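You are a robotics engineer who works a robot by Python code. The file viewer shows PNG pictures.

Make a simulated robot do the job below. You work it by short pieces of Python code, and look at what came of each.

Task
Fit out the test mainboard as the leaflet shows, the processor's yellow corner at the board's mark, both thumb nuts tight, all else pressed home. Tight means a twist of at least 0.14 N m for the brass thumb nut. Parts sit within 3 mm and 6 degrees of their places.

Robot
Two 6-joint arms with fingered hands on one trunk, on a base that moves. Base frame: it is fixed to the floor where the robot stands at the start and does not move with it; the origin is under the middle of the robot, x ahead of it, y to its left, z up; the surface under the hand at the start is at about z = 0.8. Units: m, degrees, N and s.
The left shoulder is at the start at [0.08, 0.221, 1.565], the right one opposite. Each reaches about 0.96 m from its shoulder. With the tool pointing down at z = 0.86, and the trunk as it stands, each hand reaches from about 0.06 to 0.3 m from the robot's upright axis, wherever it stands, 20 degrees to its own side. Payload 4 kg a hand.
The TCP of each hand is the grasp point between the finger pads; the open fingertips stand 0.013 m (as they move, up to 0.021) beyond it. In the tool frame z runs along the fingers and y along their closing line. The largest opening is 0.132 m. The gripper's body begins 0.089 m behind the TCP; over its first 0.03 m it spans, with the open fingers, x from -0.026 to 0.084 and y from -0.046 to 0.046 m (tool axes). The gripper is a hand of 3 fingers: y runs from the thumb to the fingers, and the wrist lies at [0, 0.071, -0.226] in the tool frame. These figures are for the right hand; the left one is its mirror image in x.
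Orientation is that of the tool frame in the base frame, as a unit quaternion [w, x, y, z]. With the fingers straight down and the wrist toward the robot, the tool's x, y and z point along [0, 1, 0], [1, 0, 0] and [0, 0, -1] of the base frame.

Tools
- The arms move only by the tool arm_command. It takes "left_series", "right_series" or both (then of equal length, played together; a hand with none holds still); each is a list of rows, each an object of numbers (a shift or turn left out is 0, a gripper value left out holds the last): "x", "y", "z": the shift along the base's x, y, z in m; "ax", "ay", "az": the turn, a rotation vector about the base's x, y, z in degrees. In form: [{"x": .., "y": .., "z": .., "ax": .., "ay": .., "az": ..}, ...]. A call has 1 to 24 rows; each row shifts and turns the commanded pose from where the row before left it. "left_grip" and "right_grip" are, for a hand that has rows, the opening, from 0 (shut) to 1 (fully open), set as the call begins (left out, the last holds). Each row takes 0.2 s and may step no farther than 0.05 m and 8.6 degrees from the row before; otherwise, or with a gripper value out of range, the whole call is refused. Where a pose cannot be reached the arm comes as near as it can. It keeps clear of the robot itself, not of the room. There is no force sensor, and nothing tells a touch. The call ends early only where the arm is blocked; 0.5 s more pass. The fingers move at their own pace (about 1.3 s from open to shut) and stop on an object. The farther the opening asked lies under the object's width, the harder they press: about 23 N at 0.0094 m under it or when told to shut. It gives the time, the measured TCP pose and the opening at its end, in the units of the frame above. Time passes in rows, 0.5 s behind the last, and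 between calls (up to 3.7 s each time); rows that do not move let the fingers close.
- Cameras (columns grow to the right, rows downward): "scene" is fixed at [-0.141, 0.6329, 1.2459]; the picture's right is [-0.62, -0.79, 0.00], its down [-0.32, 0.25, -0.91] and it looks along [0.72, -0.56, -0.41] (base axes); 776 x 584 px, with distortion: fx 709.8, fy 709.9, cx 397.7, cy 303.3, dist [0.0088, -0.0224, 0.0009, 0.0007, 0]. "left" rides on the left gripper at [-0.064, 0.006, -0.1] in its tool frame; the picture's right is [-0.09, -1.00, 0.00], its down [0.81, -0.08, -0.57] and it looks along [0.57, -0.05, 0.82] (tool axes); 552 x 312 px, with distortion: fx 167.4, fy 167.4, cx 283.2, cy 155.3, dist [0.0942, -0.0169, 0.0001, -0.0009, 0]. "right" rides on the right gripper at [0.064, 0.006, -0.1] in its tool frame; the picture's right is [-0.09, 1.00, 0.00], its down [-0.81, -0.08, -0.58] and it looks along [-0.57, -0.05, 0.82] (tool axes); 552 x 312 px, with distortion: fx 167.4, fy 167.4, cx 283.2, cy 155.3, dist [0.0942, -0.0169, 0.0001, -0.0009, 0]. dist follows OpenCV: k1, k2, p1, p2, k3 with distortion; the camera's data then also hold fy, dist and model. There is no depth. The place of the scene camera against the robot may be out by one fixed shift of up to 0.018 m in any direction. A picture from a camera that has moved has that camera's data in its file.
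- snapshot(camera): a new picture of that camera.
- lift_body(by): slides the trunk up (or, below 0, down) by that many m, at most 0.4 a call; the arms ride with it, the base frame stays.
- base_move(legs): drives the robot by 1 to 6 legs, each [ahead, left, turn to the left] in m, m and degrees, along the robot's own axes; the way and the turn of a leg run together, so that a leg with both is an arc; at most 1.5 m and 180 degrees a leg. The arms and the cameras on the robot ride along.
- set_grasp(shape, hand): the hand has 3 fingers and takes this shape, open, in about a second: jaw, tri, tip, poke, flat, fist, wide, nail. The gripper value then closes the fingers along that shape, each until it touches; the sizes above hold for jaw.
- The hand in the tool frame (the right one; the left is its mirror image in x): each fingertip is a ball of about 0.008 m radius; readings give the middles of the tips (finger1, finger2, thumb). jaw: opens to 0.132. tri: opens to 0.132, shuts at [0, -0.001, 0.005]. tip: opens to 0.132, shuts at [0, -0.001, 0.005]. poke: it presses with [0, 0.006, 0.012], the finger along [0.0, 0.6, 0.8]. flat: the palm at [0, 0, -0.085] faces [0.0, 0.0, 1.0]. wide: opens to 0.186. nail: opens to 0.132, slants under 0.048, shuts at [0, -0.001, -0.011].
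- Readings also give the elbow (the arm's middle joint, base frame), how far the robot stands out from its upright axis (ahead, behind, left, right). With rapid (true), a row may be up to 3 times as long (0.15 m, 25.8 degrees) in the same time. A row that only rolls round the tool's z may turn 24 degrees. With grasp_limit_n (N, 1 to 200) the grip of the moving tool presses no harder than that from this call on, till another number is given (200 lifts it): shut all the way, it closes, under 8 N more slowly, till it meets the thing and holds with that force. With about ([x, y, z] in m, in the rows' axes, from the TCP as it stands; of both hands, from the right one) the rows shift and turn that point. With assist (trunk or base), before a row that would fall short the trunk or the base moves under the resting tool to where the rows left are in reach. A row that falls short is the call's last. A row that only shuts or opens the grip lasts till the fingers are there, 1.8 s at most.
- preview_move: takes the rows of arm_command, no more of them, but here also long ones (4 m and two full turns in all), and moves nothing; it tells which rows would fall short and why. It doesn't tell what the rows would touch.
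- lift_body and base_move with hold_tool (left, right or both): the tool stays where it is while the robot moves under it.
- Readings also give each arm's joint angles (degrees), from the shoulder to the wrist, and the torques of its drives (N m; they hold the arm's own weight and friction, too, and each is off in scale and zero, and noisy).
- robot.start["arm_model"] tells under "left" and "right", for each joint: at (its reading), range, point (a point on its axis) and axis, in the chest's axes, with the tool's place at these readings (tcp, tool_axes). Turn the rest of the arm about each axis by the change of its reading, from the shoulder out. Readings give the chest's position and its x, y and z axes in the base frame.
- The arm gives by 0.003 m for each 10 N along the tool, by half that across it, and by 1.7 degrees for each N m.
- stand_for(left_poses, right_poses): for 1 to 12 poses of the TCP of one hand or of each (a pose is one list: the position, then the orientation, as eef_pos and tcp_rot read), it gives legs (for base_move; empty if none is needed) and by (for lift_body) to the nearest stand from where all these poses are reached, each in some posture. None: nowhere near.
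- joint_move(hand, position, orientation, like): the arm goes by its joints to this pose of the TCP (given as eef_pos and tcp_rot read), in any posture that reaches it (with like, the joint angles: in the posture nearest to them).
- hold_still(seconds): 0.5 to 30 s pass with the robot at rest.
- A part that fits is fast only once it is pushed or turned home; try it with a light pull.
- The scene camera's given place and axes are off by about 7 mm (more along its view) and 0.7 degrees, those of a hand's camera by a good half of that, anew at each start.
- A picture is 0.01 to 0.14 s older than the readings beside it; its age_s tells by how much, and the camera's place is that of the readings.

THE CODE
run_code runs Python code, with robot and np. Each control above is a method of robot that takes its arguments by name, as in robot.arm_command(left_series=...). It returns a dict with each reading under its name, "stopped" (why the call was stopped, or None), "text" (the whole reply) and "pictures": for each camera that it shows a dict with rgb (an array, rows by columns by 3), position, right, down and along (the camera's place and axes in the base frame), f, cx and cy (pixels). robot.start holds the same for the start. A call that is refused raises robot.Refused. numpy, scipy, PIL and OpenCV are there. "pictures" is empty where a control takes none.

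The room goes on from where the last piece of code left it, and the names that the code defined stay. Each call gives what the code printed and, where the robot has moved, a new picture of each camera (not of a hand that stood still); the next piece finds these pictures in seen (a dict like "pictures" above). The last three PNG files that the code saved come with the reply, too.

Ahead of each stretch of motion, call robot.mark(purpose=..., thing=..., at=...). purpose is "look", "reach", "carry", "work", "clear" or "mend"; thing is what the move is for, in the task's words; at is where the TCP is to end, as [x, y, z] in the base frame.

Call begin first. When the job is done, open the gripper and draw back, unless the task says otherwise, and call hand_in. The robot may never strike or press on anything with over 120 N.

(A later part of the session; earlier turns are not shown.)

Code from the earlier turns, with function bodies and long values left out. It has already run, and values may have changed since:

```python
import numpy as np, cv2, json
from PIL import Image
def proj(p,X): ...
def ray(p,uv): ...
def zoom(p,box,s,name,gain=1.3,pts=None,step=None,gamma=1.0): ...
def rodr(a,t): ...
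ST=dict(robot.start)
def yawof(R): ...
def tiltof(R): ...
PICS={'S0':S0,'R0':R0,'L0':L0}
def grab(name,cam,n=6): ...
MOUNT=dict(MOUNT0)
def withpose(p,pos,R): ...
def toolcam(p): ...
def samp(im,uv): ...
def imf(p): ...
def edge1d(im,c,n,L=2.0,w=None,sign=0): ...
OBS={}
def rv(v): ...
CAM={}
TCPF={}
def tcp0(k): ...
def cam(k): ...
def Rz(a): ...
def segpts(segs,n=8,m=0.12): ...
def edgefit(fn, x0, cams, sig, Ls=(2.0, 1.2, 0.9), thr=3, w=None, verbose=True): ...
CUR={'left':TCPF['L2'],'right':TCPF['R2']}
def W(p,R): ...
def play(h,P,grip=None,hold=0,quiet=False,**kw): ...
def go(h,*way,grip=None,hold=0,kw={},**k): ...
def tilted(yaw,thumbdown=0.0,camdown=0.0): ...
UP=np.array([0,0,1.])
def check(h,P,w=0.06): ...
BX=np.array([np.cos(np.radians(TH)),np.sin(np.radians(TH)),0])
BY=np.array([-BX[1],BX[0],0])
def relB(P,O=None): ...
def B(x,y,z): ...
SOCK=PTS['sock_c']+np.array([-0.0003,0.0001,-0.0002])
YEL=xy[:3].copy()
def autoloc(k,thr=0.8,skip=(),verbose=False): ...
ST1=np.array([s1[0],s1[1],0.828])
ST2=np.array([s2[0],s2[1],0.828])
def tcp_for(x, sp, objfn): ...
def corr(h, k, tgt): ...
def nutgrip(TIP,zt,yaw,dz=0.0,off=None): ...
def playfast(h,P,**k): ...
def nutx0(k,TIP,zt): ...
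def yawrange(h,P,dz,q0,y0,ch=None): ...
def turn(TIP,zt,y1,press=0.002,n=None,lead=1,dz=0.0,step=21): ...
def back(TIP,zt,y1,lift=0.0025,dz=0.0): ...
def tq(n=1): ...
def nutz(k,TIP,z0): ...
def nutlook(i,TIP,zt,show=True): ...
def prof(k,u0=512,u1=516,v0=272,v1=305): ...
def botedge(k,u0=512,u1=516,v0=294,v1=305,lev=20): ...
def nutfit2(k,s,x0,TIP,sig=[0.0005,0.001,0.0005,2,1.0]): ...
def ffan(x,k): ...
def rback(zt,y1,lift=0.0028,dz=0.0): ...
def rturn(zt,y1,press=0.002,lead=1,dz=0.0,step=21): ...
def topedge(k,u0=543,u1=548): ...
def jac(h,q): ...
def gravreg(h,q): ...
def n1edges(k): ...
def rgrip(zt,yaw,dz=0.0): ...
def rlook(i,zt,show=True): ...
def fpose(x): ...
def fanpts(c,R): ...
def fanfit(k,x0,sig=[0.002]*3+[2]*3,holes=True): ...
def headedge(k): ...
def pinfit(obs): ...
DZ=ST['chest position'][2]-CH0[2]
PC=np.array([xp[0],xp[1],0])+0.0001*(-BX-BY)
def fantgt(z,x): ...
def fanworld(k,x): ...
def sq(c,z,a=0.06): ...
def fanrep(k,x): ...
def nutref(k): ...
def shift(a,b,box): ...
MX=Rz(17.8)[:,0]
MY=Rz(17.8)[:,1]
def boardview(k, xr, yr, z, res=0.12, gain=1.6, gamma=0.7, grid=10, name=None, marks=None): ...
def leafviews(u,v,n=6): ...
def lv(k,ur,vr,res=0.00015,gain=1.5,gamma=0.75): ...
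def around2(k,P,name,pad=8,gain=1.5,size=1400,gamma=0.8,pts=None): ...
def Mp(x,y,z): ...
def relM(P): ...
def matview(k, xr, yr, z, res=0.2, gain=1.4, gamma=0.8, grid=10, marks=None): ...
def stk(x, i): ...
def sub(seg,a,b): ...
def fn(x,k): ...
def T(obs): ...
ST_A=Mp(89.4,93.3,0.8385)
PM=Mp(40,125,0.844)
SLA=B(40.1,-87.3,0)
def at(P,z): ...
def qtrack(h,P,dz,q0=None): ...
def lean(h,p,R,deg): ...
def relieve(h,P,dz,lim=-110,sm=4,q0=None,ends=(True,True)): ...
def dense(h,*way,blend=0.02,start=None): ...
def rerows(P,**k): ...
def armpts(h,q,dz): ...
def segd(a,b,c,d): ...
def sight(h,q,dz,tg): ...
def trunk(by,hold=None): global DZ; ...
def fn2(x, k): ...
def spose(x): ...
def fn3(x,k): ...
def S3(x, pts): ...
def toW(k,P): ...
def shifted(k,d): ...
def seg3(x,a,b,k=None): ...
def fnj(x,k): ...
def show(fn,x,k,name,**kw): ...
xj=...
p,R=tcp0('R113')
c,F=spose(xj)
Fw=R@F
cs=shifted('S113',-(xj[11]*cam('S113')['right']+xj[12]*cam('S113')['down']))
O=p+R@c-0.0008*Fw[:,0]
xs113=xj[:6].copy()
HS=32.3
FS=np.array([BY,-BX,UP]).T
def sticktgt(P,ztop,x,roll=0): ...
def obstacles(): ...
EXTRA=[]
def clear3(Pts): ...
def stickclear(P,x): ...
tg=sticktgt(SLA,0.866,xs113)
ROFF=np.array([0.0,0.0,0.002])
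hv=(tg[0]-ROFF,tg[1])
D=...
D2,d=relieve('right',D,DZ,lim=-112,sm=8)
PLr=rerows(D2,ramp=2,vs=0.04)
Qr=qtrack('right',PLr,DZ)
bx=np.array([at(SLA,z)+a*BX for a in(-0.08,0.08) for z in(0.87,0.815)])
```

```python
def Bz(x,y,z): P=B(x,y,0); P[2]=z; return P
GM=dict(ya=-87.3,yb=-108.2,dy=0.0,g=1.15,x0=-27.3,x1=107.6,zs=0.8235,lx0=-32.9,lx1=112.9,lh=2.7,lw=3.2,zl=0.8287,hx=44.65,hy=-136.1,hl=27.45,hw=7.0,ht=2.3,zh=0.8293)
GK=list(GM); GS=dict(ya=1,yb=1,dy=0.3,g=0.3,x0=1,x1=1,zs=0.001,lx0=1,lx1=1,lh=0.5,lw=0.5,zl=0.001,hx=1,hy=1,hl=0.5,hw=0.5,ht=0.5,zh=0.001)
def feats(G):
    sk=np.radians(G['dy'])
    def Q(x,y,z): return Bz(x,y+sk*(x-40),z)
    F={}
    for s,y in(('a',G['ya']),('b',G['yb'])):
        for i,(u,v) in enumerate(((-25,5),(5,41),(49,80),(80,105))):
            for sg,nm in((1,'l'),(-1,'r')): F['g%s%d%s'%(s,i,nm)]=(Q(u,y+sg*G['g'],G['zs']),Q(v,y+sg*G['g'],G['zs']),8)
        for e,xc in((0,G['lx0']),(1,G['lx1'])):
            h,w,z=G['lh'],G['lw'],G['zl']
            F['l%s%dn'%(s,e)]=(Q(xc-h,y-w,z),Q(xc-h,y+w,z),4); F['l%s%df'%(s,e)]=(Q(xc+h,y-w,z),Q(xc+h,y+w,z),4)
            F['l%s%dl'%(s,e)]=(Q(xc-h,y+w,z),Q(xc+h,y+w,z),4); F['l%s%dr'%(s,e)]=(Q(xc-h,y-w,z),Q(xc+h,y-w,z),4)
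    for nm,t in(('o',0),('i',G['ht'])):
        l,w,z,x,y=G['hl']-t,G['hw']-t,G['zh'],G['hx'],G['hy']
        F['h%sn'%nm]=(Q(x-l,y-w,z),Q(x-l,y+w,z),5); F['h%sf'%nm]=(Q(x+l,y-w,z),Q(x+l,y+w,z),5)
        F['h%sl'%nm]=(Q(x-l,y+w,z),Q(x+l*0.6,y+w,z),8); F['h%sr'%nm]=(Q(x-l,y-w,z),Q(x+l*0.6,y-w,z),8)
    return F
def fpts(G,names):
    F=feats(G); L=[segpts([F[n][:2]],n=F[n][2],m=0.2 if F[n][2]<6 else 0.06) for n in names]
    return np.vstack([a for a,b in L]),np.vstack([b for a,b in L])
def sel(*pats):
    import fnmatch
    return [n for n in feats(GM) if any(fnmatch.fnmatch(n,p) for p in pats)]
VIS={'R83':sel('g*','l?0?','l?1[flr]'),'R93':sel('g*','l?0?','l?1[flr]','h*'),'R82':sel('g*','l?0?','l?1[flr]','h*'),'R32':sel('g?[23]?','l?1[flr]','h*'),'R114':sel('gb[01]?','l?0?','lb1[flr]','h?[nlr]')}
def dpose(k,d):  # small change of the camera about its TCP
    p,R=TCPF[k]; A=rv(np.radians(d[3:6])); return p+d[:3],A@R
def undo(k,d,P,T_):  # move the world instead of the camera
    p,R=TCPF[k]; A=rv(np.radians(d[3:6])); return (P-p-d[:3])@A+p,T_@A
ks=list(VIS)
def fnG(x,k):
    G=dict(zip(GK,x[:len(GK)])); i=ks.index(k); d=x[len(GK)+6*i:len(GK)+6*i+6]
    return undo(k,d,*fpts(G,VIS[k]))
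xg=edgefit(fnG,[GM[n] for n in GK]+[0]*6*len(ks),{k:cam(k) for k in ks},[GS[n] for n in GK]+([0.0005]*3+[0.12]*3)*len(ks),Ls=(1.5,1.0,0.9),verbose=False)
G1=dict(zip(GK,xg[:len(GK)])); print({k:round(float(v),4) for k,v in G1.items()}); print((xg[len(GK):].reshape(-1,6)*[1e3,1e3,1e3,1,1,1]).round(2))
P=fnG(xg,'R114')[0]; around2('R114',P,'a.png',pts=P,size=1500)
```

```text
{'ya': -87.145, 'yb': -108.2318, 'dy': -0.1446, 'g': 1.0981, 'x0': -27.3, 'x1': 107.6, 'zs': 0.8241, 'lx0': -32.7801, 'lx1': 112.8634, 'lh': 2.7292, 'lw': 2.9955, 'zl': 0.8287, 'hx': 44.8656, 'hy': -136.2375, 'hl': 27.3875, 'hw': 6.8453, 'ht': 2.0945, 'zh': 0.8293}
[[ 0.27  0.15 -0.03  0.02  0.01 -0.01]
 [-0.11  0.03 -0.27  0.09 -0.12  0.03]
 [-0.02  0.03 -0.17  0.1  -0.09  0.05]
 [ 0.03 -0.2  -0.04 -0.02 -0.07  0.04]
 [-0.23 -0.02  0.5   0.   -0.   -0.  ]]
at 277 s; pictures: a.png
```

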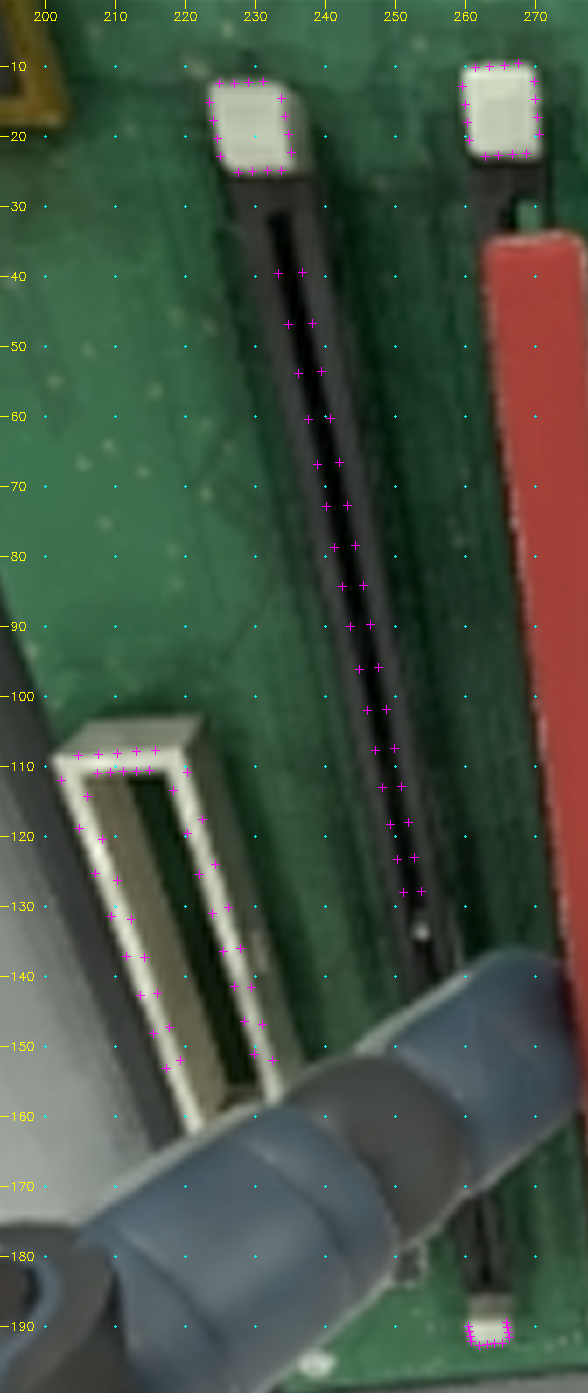

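```python
def setpose(k,P,R):
    TCPF[k]=(P,R); t,M=MOUNT[PICS[k]['hand']]; CAM[k]=withpose(PICS[k],P+R@t,R@M)
def slotloc(k,names,d0=None,Ls=(2.2,1.4,1.0,0.9),pic=None):
    p,R=tcp0(k); setpose(k,p+(0 if d0 is None else d0),R)
    def fn(x,kk): return undo(k,x,*fpts(G1,names))
    d=edgefit(fn,[0]*6,{k:cam(k)},[0.001]*3+[0.12]*3,Ls=Ls,verbose=True)
    setpose(k,*dpose(k,d)); P,R=TCPF[k]; print(k,'tcp',relB(P),'vs reading',((P-p)*1e3).round(2),'yaw %.2f'%yawof(R),tiltof(R).round(2))
    if pic: Q=fpts(G1,names)[0]; around2(k,Q,pic,pts=Q,size=1400)
def fns(x,k):
    T2,L2=x[6]/2,64.5
    long=[((-T2,L2,-0.3),(-T2,22,-0.3)),((T2,L2,-0.3),(T2,30,-0.3)),((-T2,-L2,-0.3),(-T2,-25,-0.3)),((T2,-L2,-0.3),(T2,-28,-0.3))]; short=[((-T2,L2,-0.2),(T2,L2,-0.2)),((-T2,-L2,-0.2),(T2,-L2,-0.2))]
    P,T_=segpts([seg3(x,a,b) for a,b in long],n=12,m=0.06); P2,T2_=segpts([seg3(x,a,b) for a,b in short],n=7,m=0.2)
    return np.vstack([P,P2]),np.vstack([T_,T2_])
def stickfit(k,x0,pic=None,sig=(0.001,0.001,0.001,0.01,0.5,1,0.3)):
    tc=toolcam(PICS[k]); x=edgefit(fns,list(x0[:6])+[6.3],{k:tc},sig,Ls=(2,1.3,1.0),w=np.array([1,-1,0.]),verbose=False)
    print(k,'stick in tool',(x[:3]*1e3).round(2),x[3:].round(2))
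    if pic: uv=proj(tc,fns(x,k)[0]); zoom(tc,(245,20,305,222),7,pic,1.5,uv,gamma=0.8)
    return x[:6]
def stickrep(k,x,s):
    E=relB(toW(k,S3(x,[(0,66.7,-HS),(0,-66.7,-HS),(0,0,0)]))); yc=G1['y'+s]+np.radians(G1['dy'])*(E[:,0]-40)
    z=E[:,2]+SOCK[2]*1e3-G1['zs']*1e3
    print('lower edge vs groove: along %.2f, across near %.2f far %.2f (top %.2f), height near %.2f far %.2f; top z %.4f'%(E[:2,0].mean()-40.1,*(E[:,1]-yc),z[0],z[1],E[2,2]*1e-3+SOCK[2]))
slotloc('R114',VIS['R114'])
for k in('R111','R112','R113'): stickfit(k,xs113)
x114=stickfit('R114',xs113,'a.png'); stickrep('R114',x114,'a')
```

```text
fit [0.00065, -0.00031, 0.0004, -0.00704, 0.00538, 0.02099] sd [8e-05, 8e-05, 0.00014, 0.11001, 0.09635, 0.03549] rms px 0.15 {'R114': '118/118'}
R114 tcp [[ 39.36 -83.53  44.26]] vs reading [ 0.65 -0.31  0.4 ] yaw 106.62 [-1.29  2.59]
R111 stick in tool [-0.67  0.11 -3.11] [ 3.3  -0.03  0.42  6.12]
R112 stick in tool [-0.89 -0.78 -3.57] [3.3  0.01 0.48 6.24]
R113 stick in tool [-0.88 -0.76 -3.41] [ 3.3  -0.53  0.43  6.33]
R114 stick in tool [-0.91 -0.69 -4.33] [3.3  0.33 0.47 6.5 ]
lower edge vs groove: along -0.24, across near 1.63 far 3.31 (top 2.73), height near 13.00 far 11.05; top z 0.8684
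at 277 s; pictures: a.png
```

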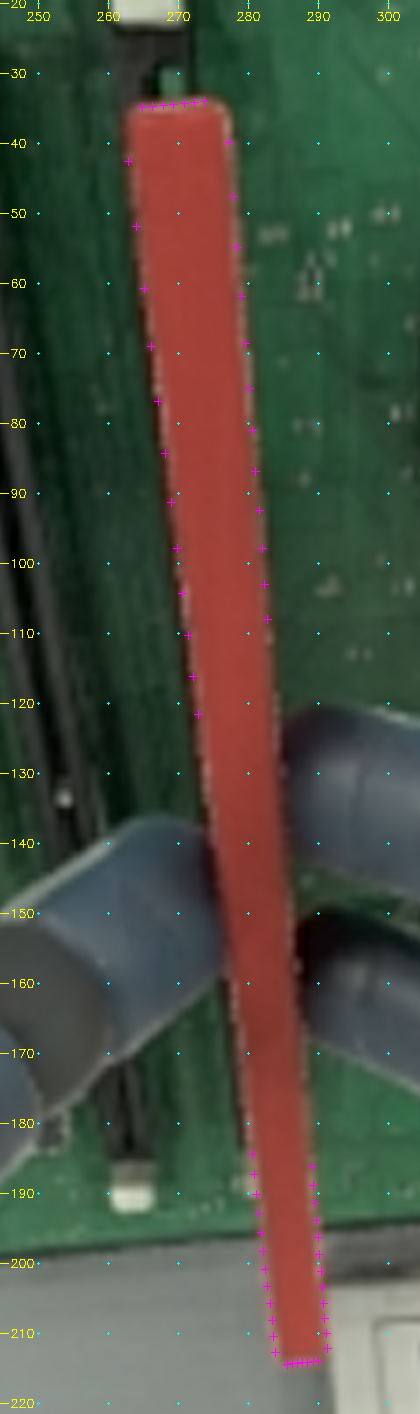

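```python
xk=np.array([-0.0009,-0.00072,-0.0037,3.3,0.0,0.46])
def slotP(s): return B(40.1,G1['y'+s],0)
FS=Rz(G1['dy'])@np.array([BY,-BX,UP]).T
def ramtgt(s,gap,x,roll=0,side=0): return sticktgt(slotP(s)+side*1e-3*BY,G1['zs']+(gap+HS)*1e-3,x,roll)
tg=ramtgt('a',2.0,xk); cmd=corr('right','R114',tg); print(((cmd[0]-CUR['right'][0])*1e3).round(2))
go('right',cmd,n=3)
def look(k,s,names,x,pic=None):
    grab(k,'right',n=8); slotloc(k,names); xx=stickfit(k,x,sig=(0.001,0.001,0.0002,0.01,0.1,1,0.3)); stickrep(k,xx,s); print('torques',ST['right_joint torques'])
    if pic: zoom(PICS[k],(200,0,330,230),6,pic,gain=1.7,gamma=0.75)
    return xx
x115=look('R115','a',VIS['R114'],xk,'b.png')
grab('S115','scene',n=12); around2('S115',bx,'a.png',gain=1.7,gamma=0.8)
```

```text
[ 0.57 -2.64 -9.39]
right t=277.5 p=[ 0.5769 -0.211   0.8544] err(mm)=[-0.3  2.1  3.6] yaw=105.87 tilt=[-0.93  3.34] w=0.0037 q=[-7.8, 18.4, 0.0, 60.3, -37.5, -76.1, -89.4] stop=None
   > right joints allow a turn about the tool's z of: [70.0, -60.0]
fit [0.00015, 0.00067, -0.00034, -0.04074, -0.05588, -0.03492] sd [7e-05, 7e-05, 0.00013, 0.11715, 0.10168, 0.03381] rms px 0.17 {'R115': '118/118'}
R115 tcp [[ 40.05 -85.8   34.3 ]] vs reading [ 0.15  0.67 -0.34] yaw 105.86 [-0.84  3.24]
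R115 stick in tool [-0.92 -0.54 -3.9 ] [ 3.3  -0.03  0.37  6.52]
lower edge vs groove: along 0.92, across near 0.59 far 0.65 (top 0.59), height near 1.53 far 1.74; top z 0.8581
torques [1.47, 14.71, 0.13, 5.08, -0.27, 0.28, -0.17]
at 278 s; pictures: scene, right, b.png, a.png
```

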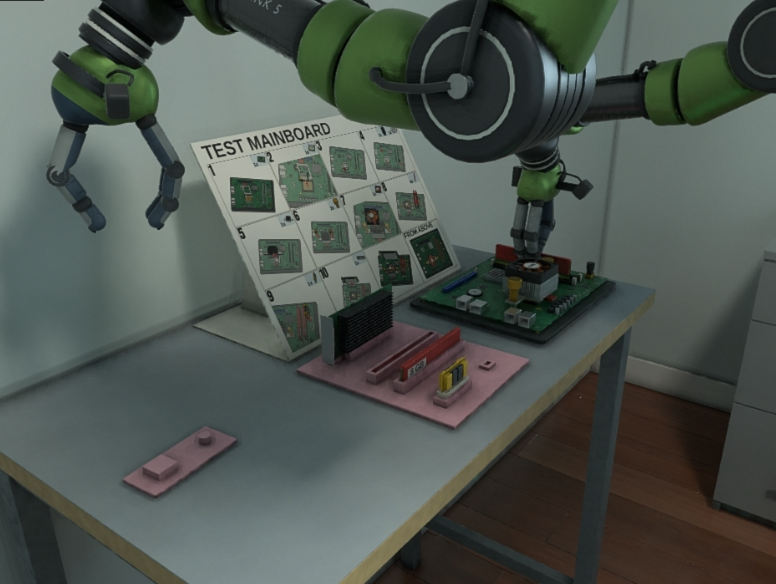

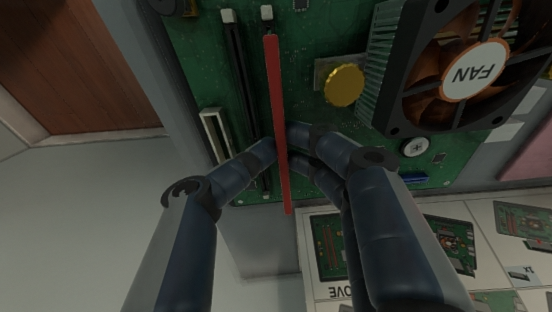

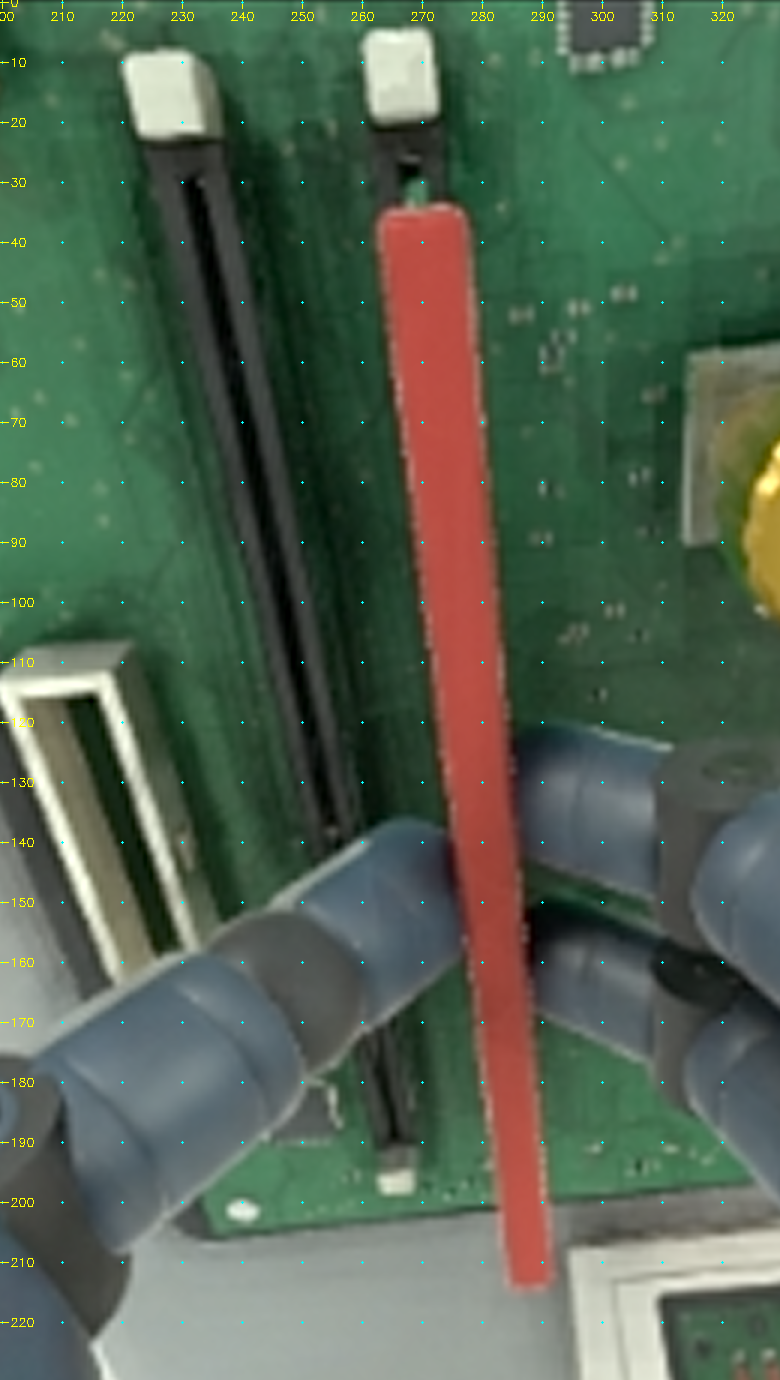

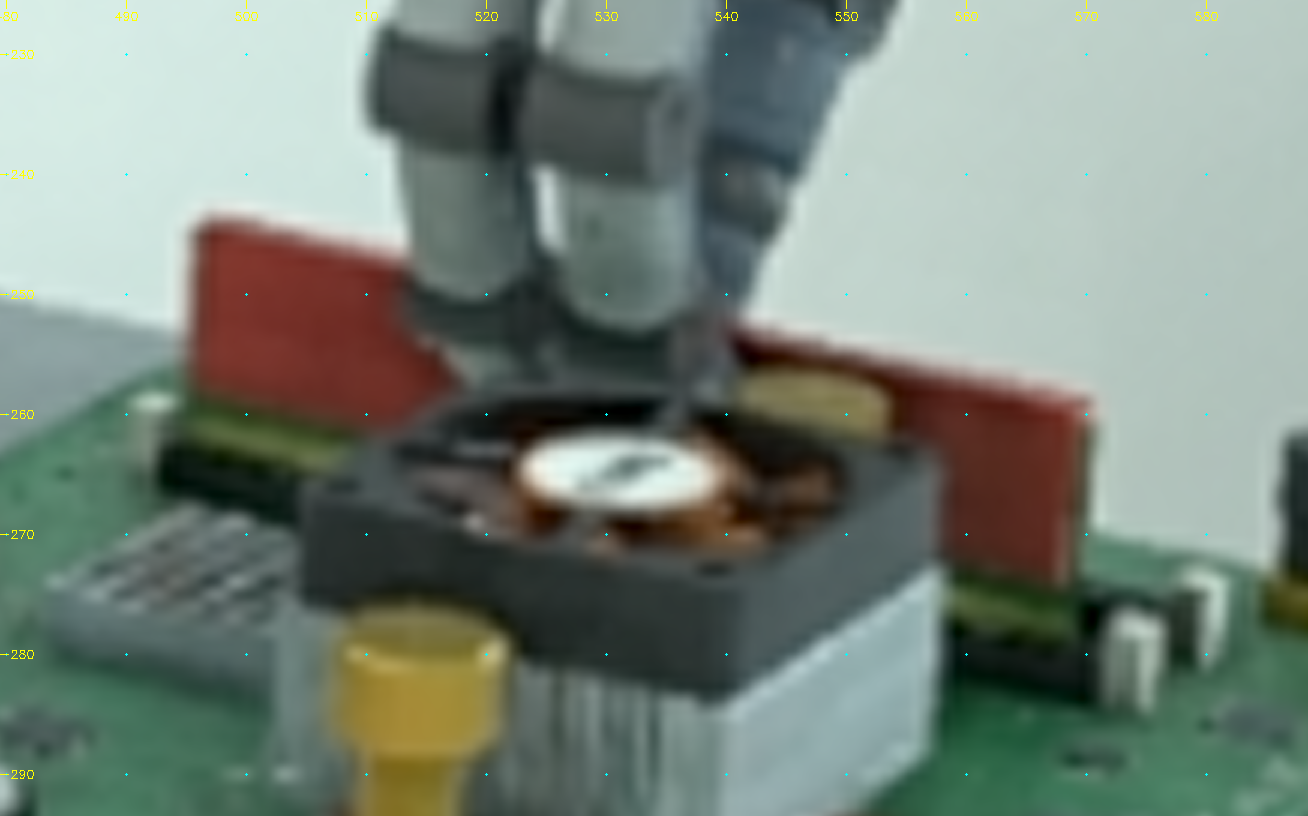

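```python
def tipedges(k):
    tc=toolcam(PICS[k]); im=imf(tc); out=[]
    # outlines of the distal links, across their length
    for c,n in(((300,122.3),(-0.2,1)),((298,145.5),(-0.3,1)),((253,143.5),(0.6,0.8)),((266,165.5),(0.6,0.8)),((309.5,135),(1,0)),((309.5,145),(1,0)),((259.5,164),(1,0))):
        n=np.array(n,float); n/=np.linalg.norm(n); t=np.array([-n[1],n[0]]); v=[edge1d(im,np.array(c)+s*t,n,2.0)[0] for s in(-2,-1,0,1,2)]; v=[a for a in v if a is not None]; out.append(np.median(v) if v else np.nan)
    return np.round(out,2)
for k in('R112','R113','R114','R115'): print(k,tipedges(k))
Image.fromarray(np.hstack([np.clip(cv2.resize(PICS[k]['f32'][110:185,235:330],None,fx=8,fy=8,interpolation=cv2.INTER_CUBIC)*1.8,0,255).astype(np.uint8) for k in('R113','R115')])).save('a.png')
```

```text
R112 [-1.52  0.47  0.1   0.53 -0.15 -1.31  0.1 ]
R113 [-0.07  0.46  0.02  1.24 -0.89 -1.31  1.08]
R114 [-1.28  1.04  0.13  1.62 -1.01  0.04  0.04]
R115 [-1.27  0.73  0.22  1.67 -0.98 -1.4   0.12]
at 278 s; pictures: a.png
```

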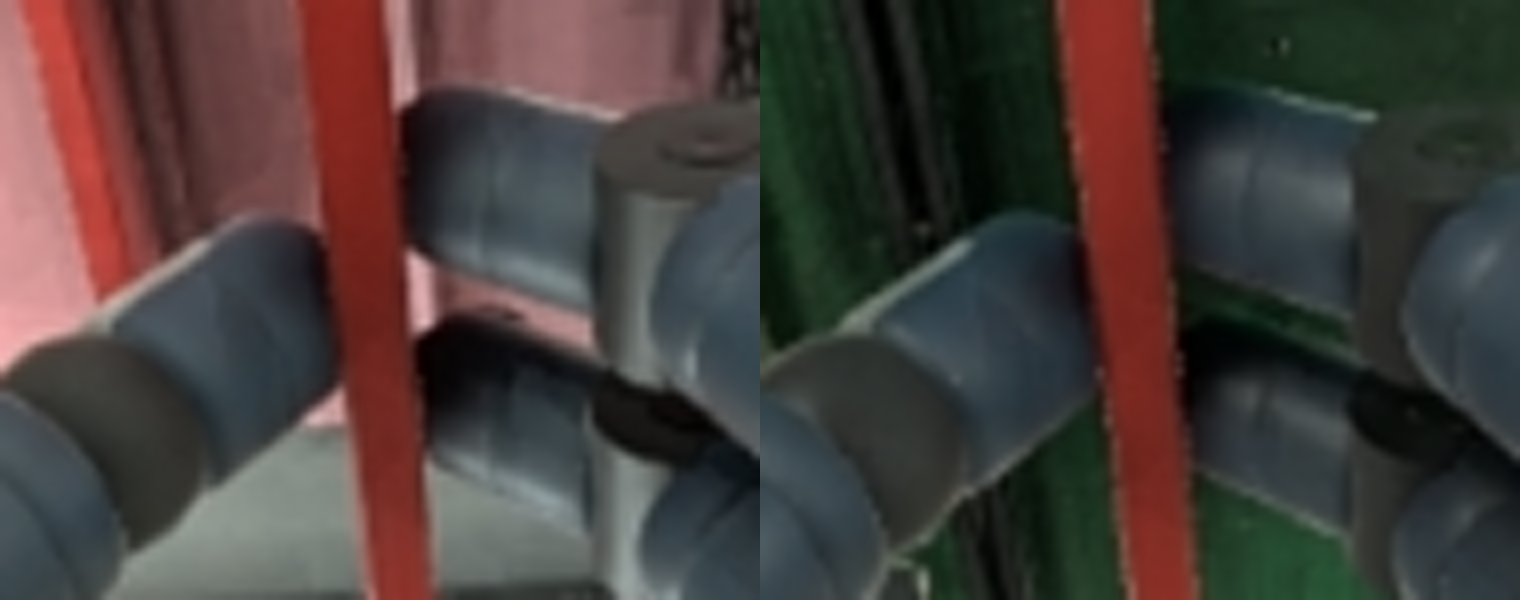

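```python
p,R=CUR['right']; d=-0.0008*BX-0.0005*BY
play('right',[(p,R),(p+d-0.0008*UP,R),(p+d-0.0025*UP,R),(p+d-0.0045*UP,R)])
x116=look('R116','a',VIS['R114'],x115,'b.png')
grab('S116','scene',n=12); around2('S116',bx,'a.png',gain=1.7,gamma=0.8)
```

```text
right t=278.7 p=[ 0.5772 -0.2108  0.852 ] err(mm)=[0.6 3.  5.7] yaw=105.87 tilt=[-0.8   3.24] w=0.0040 q=[-7.8, 18.6, 0.0, 59.6, -37.6, -75.6, -89.1] stop=None
   > right joints allow a turn about the tool's z of: [70.0, -60.0]
fit [-0.00049, 0.00019, 0.0002, 0.04181, -0.13156, 0.00454] sd [7e-05, 6e-05, 0.00013, 0.1191, 0.12258, 0.0336] rms px 0.14 {'R116': '117/118'}
R116 tcp [[ 39.59 -85.62  32.34]] vs reading [-0.49  0.19  0.2 ] yaw 105.86 [-0.66  3.28]
R116 stick in tool [-0.86 -0.33 -4.48] [ 3.3  -0.06  0.32  6.53]
lower edge vs groove: along 0.51, across near 0.88 far 1.04 (top 0.94), height near -0.09 far 0.65; top z 0.8567
torques [1.47, 13.11, 0.38, 3.67, -0.02, 0.42, -0.15]
at 279 s; pictures: scene, b.png, a.png
```

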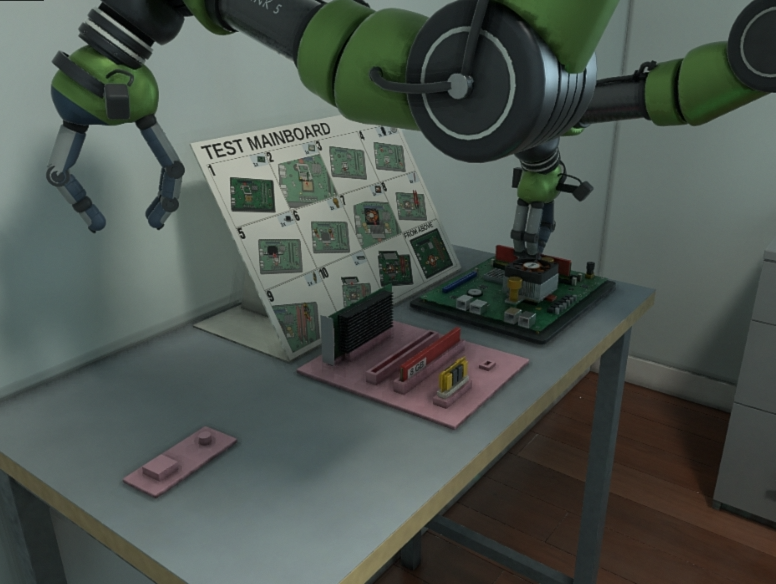

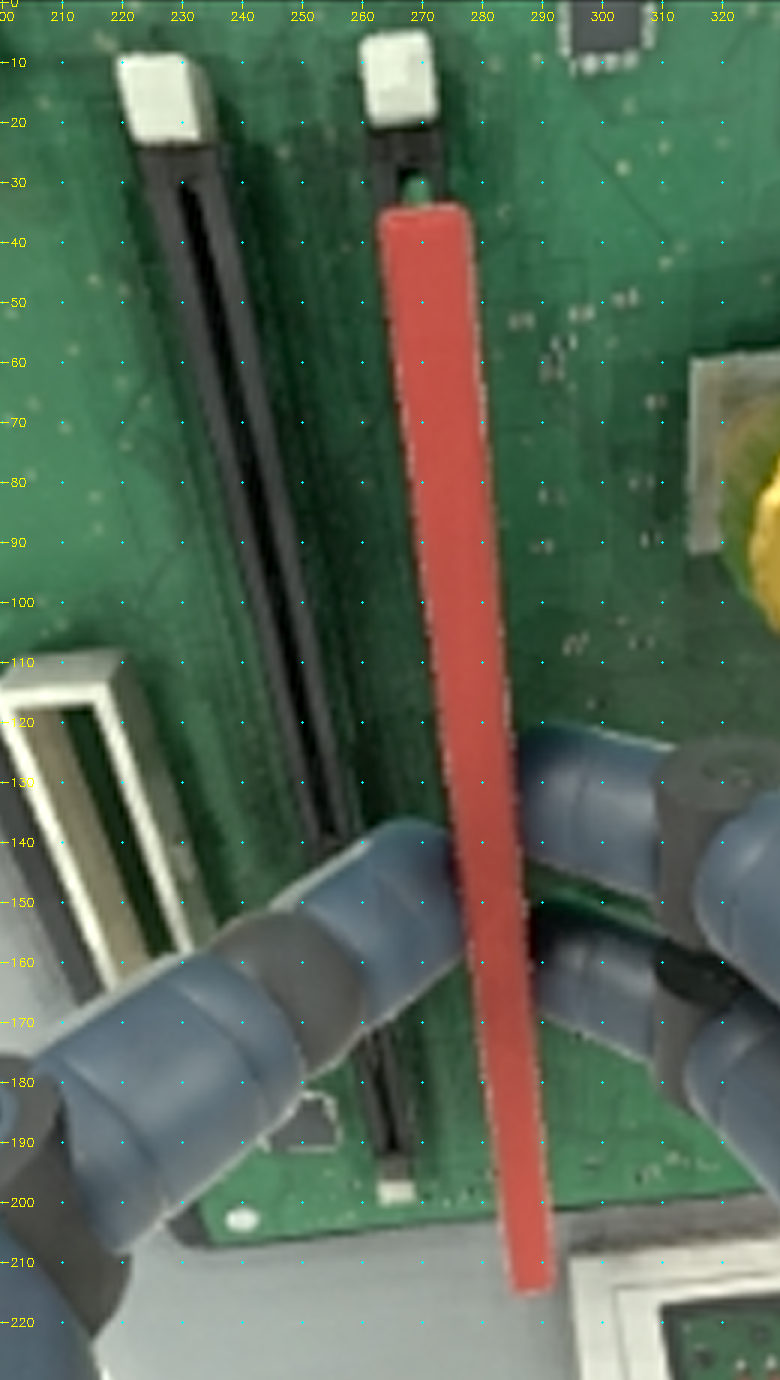

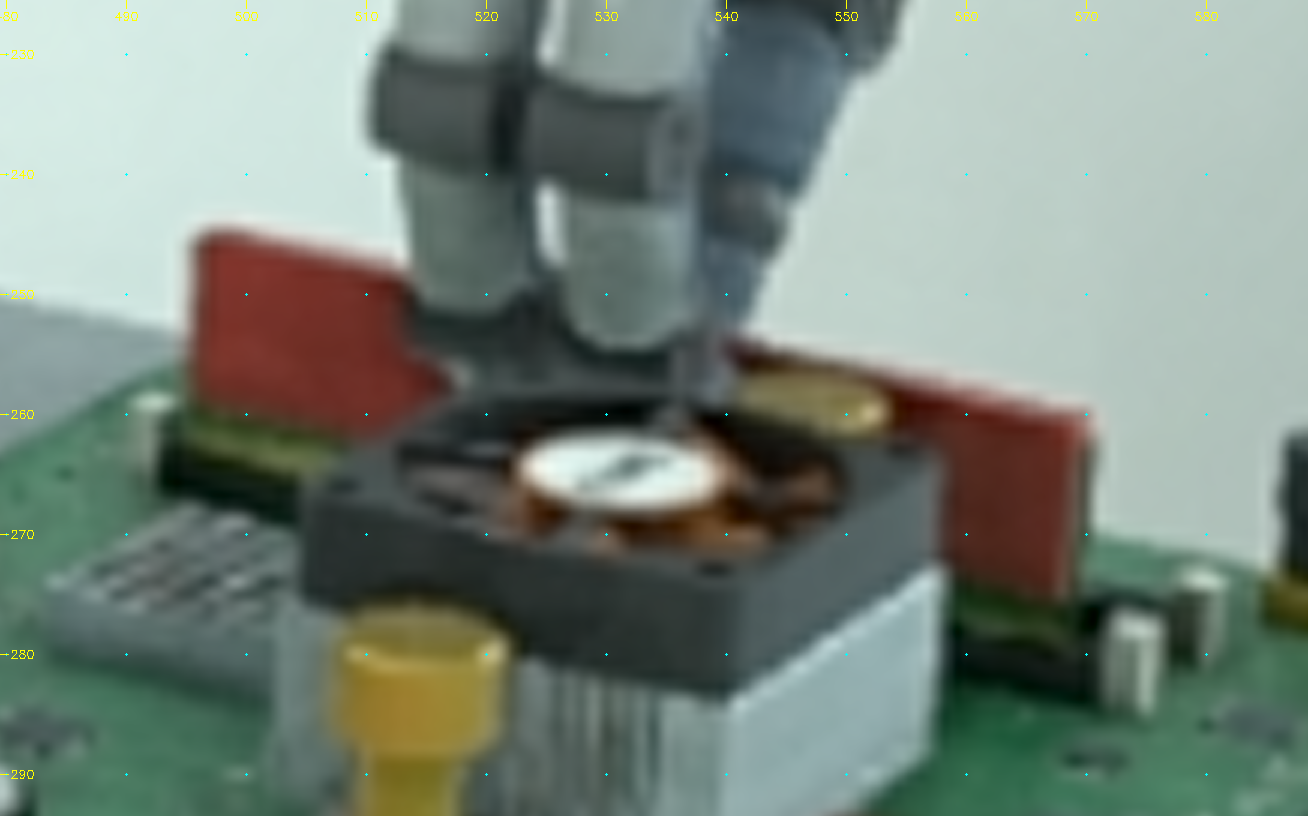

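```python
def crop(k,box,s=16,gain=2.2,gamma=0.7):
    zoom(PICS[k],box,s,'t.png',gain,gamma=gamma,step=5); return np.array(Image.open('t.png'))
Image.fromarray(np.hstack([crop(k,(258,18,282,46)) for k in('R113','R114','R115','R116')])).save('a.png')
Image.fromarray(np.hstack([crop(k,(560,250,582,288),gain=1.8,gamma=0.8) for k in('S114','S115','S116')])).save('b.png')
# slope of both end edges in the scene picture
for ks_,kr,x in(('S114','R114',x114),('S115','R115',x115),('S116','R116',x116)):
    c=cam(ks_); im=imf(c); out=[]
    xx=x.copy(); xx[3]=3.3; xx[4]=0
    for X,Y,zr,w in((3.1,64.5,(-4,-22),[1,-1,0]),(-0.8,66.7,(-4,-18),None),(3.1,-64.5,(-4,-20),[1,-1,0])):
        zs=np.linspace(*zr,14); uv=proj(c,toW(kr,S3(xx,[(X,Y,z) for z in zs])))
        t=np.array([edge1d(im,u,np.array([1,0.]),2.0,w)[0] or np.nan for u in uv]); ok=np.isfinite(t)
        a,b=np.polyfit(zs[ok],t[ok],1); out.append((round(a*-32,2),round(np.nanmean(t),2)))
    print(ks_,'px at the lower edge, mean offset',out)
c=cam('S116'); P=Bz(-26,-87,0.825); print('px per mm BY',proj(c,P+0.001*BY)-proj(c,P),'BX',proj(c,P+0.001*BX)-proj(c,P))
```

```text
S114 px at the lower edge, mean offset [(np.float64(0.04), np.float64(0.6)), (np.float64(0.86), np.float64(-0.29)), (np.float64(0.08), np.float64(-0.03))]
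S115 px at the lower edge, mean offset [(np.float64(0.55), np.float64(0.82)), (np.float64(1.06), np.float64(-0.42)), (np.float64(0.07), np.float64(-0.03))]
S116 px at the lower edge, mean offset [(np.float64(0.49), np.float64(0.75)), (np.float64(1.07), np.float64(-0.43)), (np.float64(0.07), np.float64(-0.06))]
px per mm BY [[-0.264   0.1872]] BX [[-0.5972 -0.1368]]
at 279 s; pictures: a.png, t.png, b.png
```

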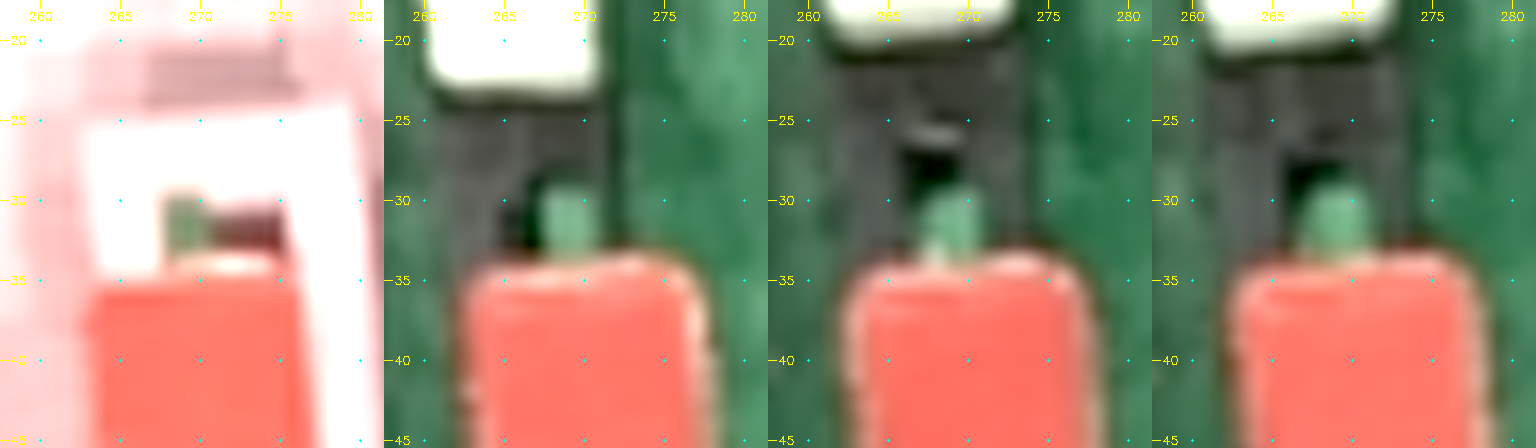

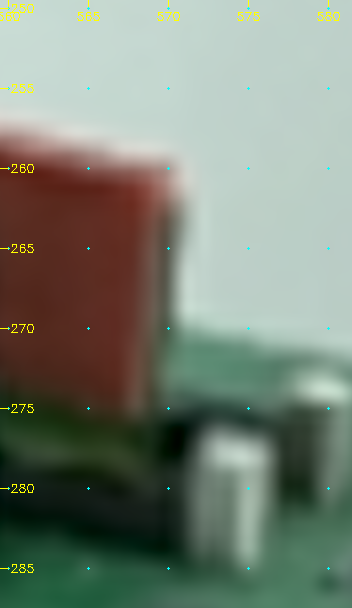

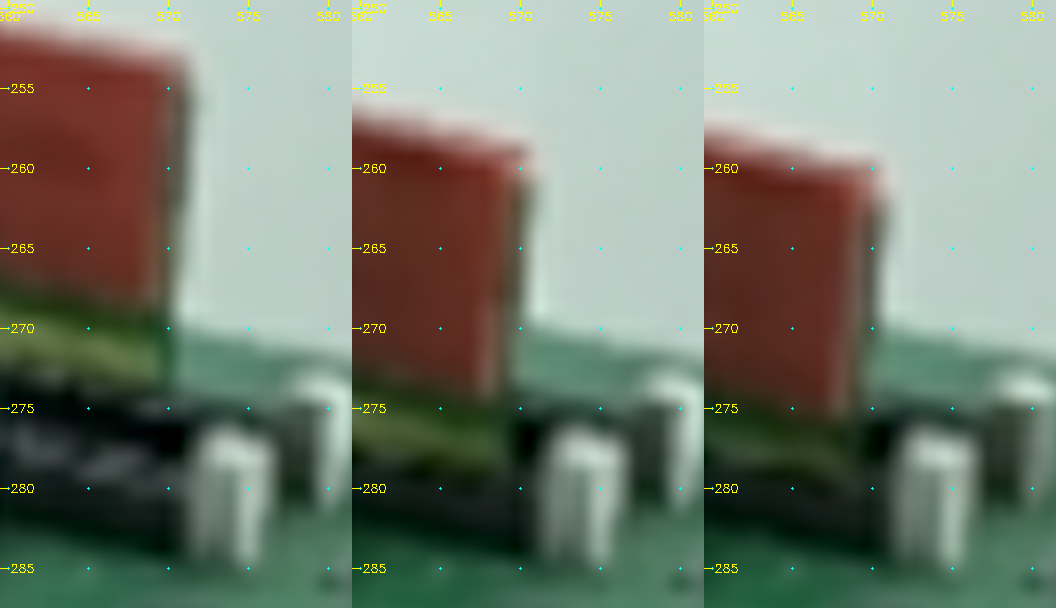

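```python
p,R=CUR['right']
play('right',[(p,R),(p-0.0006*BY+0.0006*UP,R),(p-0.0012*BY-0.0003*BX+0.0006*UP,R),(p-0.0018*BY-0.0003*BX,R)])
x117=look('R117','a',VIS['R114'],x116)
Image.fromarray(np.hstack([crop(k,(258,18,282,46)) for k in('R115','R116','R117')])).save('a.png')
```

```text
right t=279.5 p=[ 0.577  -0.2112  0.8521] err(mm)=[0.2 4.4 5.8] yaw=105.76 tilt=[-0.81  3.36] w=0.0043 q=[-7.6, 18.5, 0.0, 59.7, -37.5, -75.4, -89.2] stop=None
   > right joints allow a turn about the tool's z of: [70.0, -60.0]
fit [0.00016, 0.00029, -7e-05, -0.01576, -0.04957, 0.0381] sd [6e-05, 6e-05, 0.00012, 0.11033, 0.0987, 0.03388] rms px 0.17 {'R117': '117/118'}
R117 tcp [[ 39.56 -86.62  32.26]] vs reading [ 0.16  0.29 -0.07] yaw 105.85 [-0.67  3.3 ]
R117 stick in tool [-0.94 -0.69 -4.54] [ 3.3  -0.06  0.33  6.52]
lower edge vs groove: along 0.55, across near -0.45 far -0.34 (top -0.42), height near -0.13 far 0.59; top z 0.8567
torques [2.05, 12.99, -0.02, 3.5, -0.36, 0.11, -0.2]
at 280 s; pictures: scene, t.png, a.png
```

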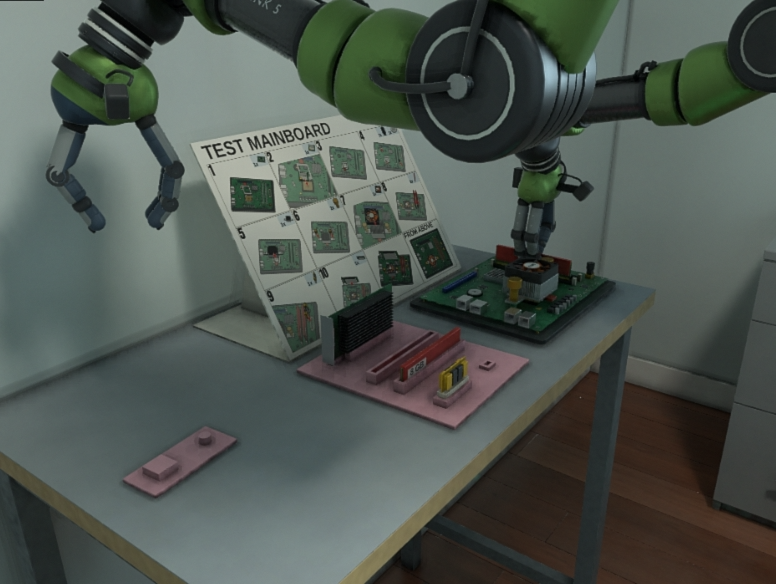

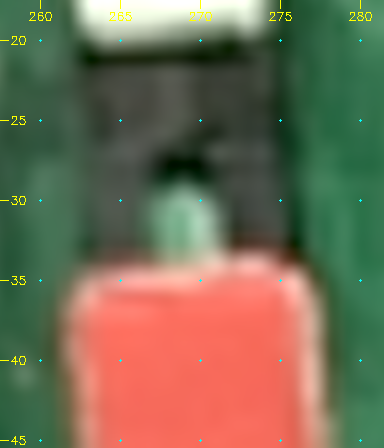

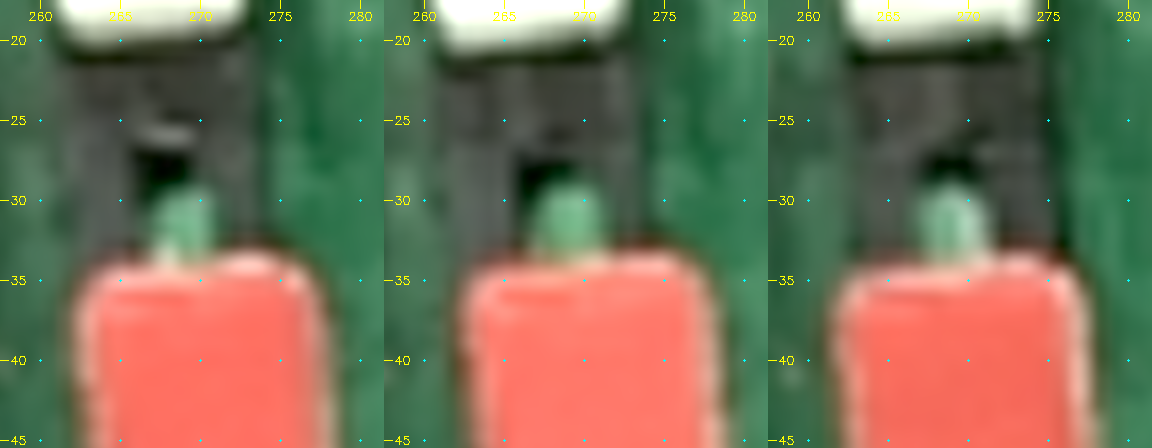

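```python
grab('S117','scene',n=16)
from PIL import ImageDraw
def prof(ks_,kr,x,Ys,X=0.8):
    c=cam(ks_); im=imf(c); zs=np.arange(4,-46,-0.25); out=[]
    for Y in Ys: out.append(samp(im,proj(c,toW(kr,S3(x,[(X,Y,z) for z in zs])))))
    return zs,np.mean(out,0)
img=Image.new('RGB',(1500,900),'white'); dr=ImageDraw.Draw(img)
for j,Ys in enumerate((np.linspace(-62,-44,16),np.linspace(50,62,12))):
    for (ks_,kr,x,roll),col in zip((('S114','R114',x114,3),('S115','R115',x115,3.8),('S116','R116',x116,5.3),('S117','R117',x117,2.85)),('red','green','blue','black')):
        xx=x.copy(); xx[3]=roll; xx[4]=0
        if kr=='R114': xx[2]=-0.0038
        zs,v=prof(ks_,kr,xx,Ys)
        for ch,wd in((0,3),(1,1)): dr.line([((4-z)*30,440+450*j-2.6*a) for z,a in zip(zs,v[:,ch])],fill=col,width=wd)
    for z in range(0,-46,-2): dr.line([((4-z)*30,450*j),((4-z)*30,450*j+440)],fill=(220,220,220)); dr.text(((4-z)*30+2,450*j+2),str(z),fill='black')
img.save('a.png')
Image.fromarray(np.hstack([crop(k,(488,238,512,272),gain=1.8,gamma=0.75) for k in('S109','S114','S115','S117')])).save('b.png')
```

```text
at 280 s; pictures: a.png, t.png, b.png
```

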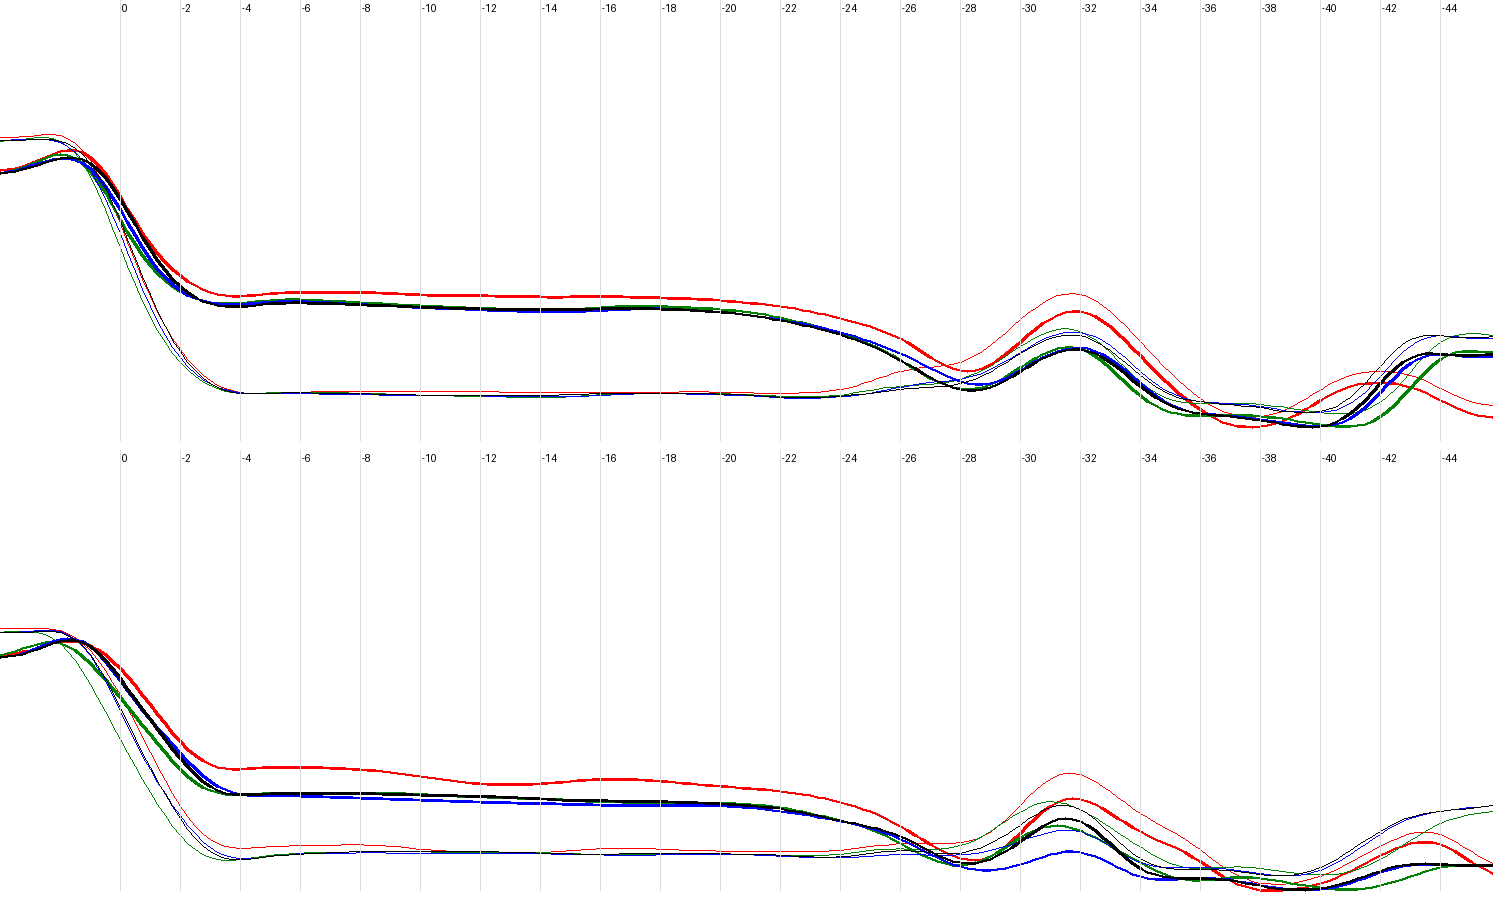

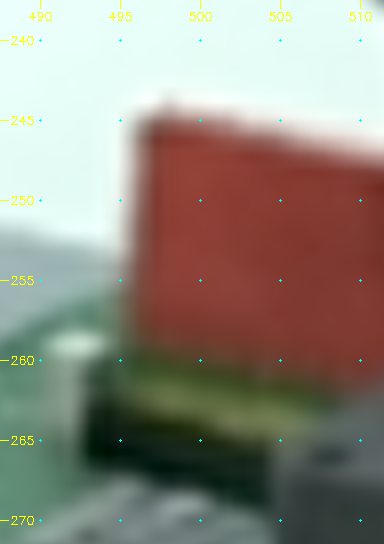

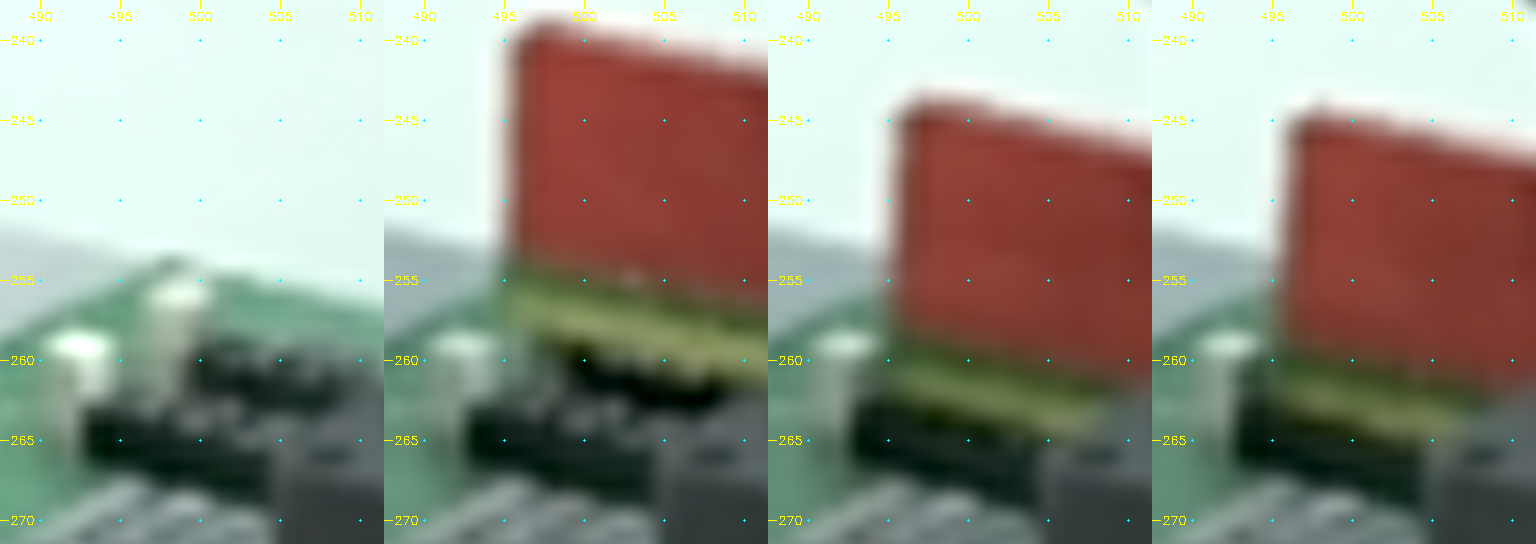

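```python
def slotQ(s,x,dy=0,z=None): return Bz(x,G1['y'+s]+dy+np.radians(G1['dy'])*(x-40),G1['zs'] if z is None else z)
def overlay(k,x,roll,s='a',box=(261,22,277,40),sc=30):
    xx=x.copy(); xx[3]=roll; c=cam(k)
    zoom(c,box,sc,'t.png',2.2,gamma=0.7,step=5); o=np.array(Image.open('t.png'))
    def pl(P,col):
        uv=((proj(c,np.array(P))-box[:2]+0.5)*sc).round().astype(np.int32); cv2.polylines(o,[uv],False,col,1)
    pl([slotQ(s,-20,1.1),slotQ(s,-27.3,1.1),slotQ(s,-27.3,-1.1),slotQ(s,-20,-1.1)],(255,255,0))
    for z,col in((-2.5,(0,255,255)),(-HS,(255,0,255))): pl(toW(k,S3(xx,[(0.8,60,z),(0.8,66.7,z),(-0.8,66.7,z),(-0.8,60,z)])),col)
    return o
Image.fromarray(np.hstack([overlay('R115',x115,3.8),overlay('R116',x116,5.3),overlay('R117',x117,2.85)])).save('a.png')
# groove ends and key in the clean views
Image.fromarray(np.vstack([np.hstack([boardview(k,xr,(-113,-82),0.8241,res=0.05,gain=2.6,gamma=0.7,grid=2) for xr in((-34,-20),(38,52),(100,114))]) for k in('R83','R93')])).save('b.png')
```

```text
at 280 s; pictures: t.png, a.png, b.png
```

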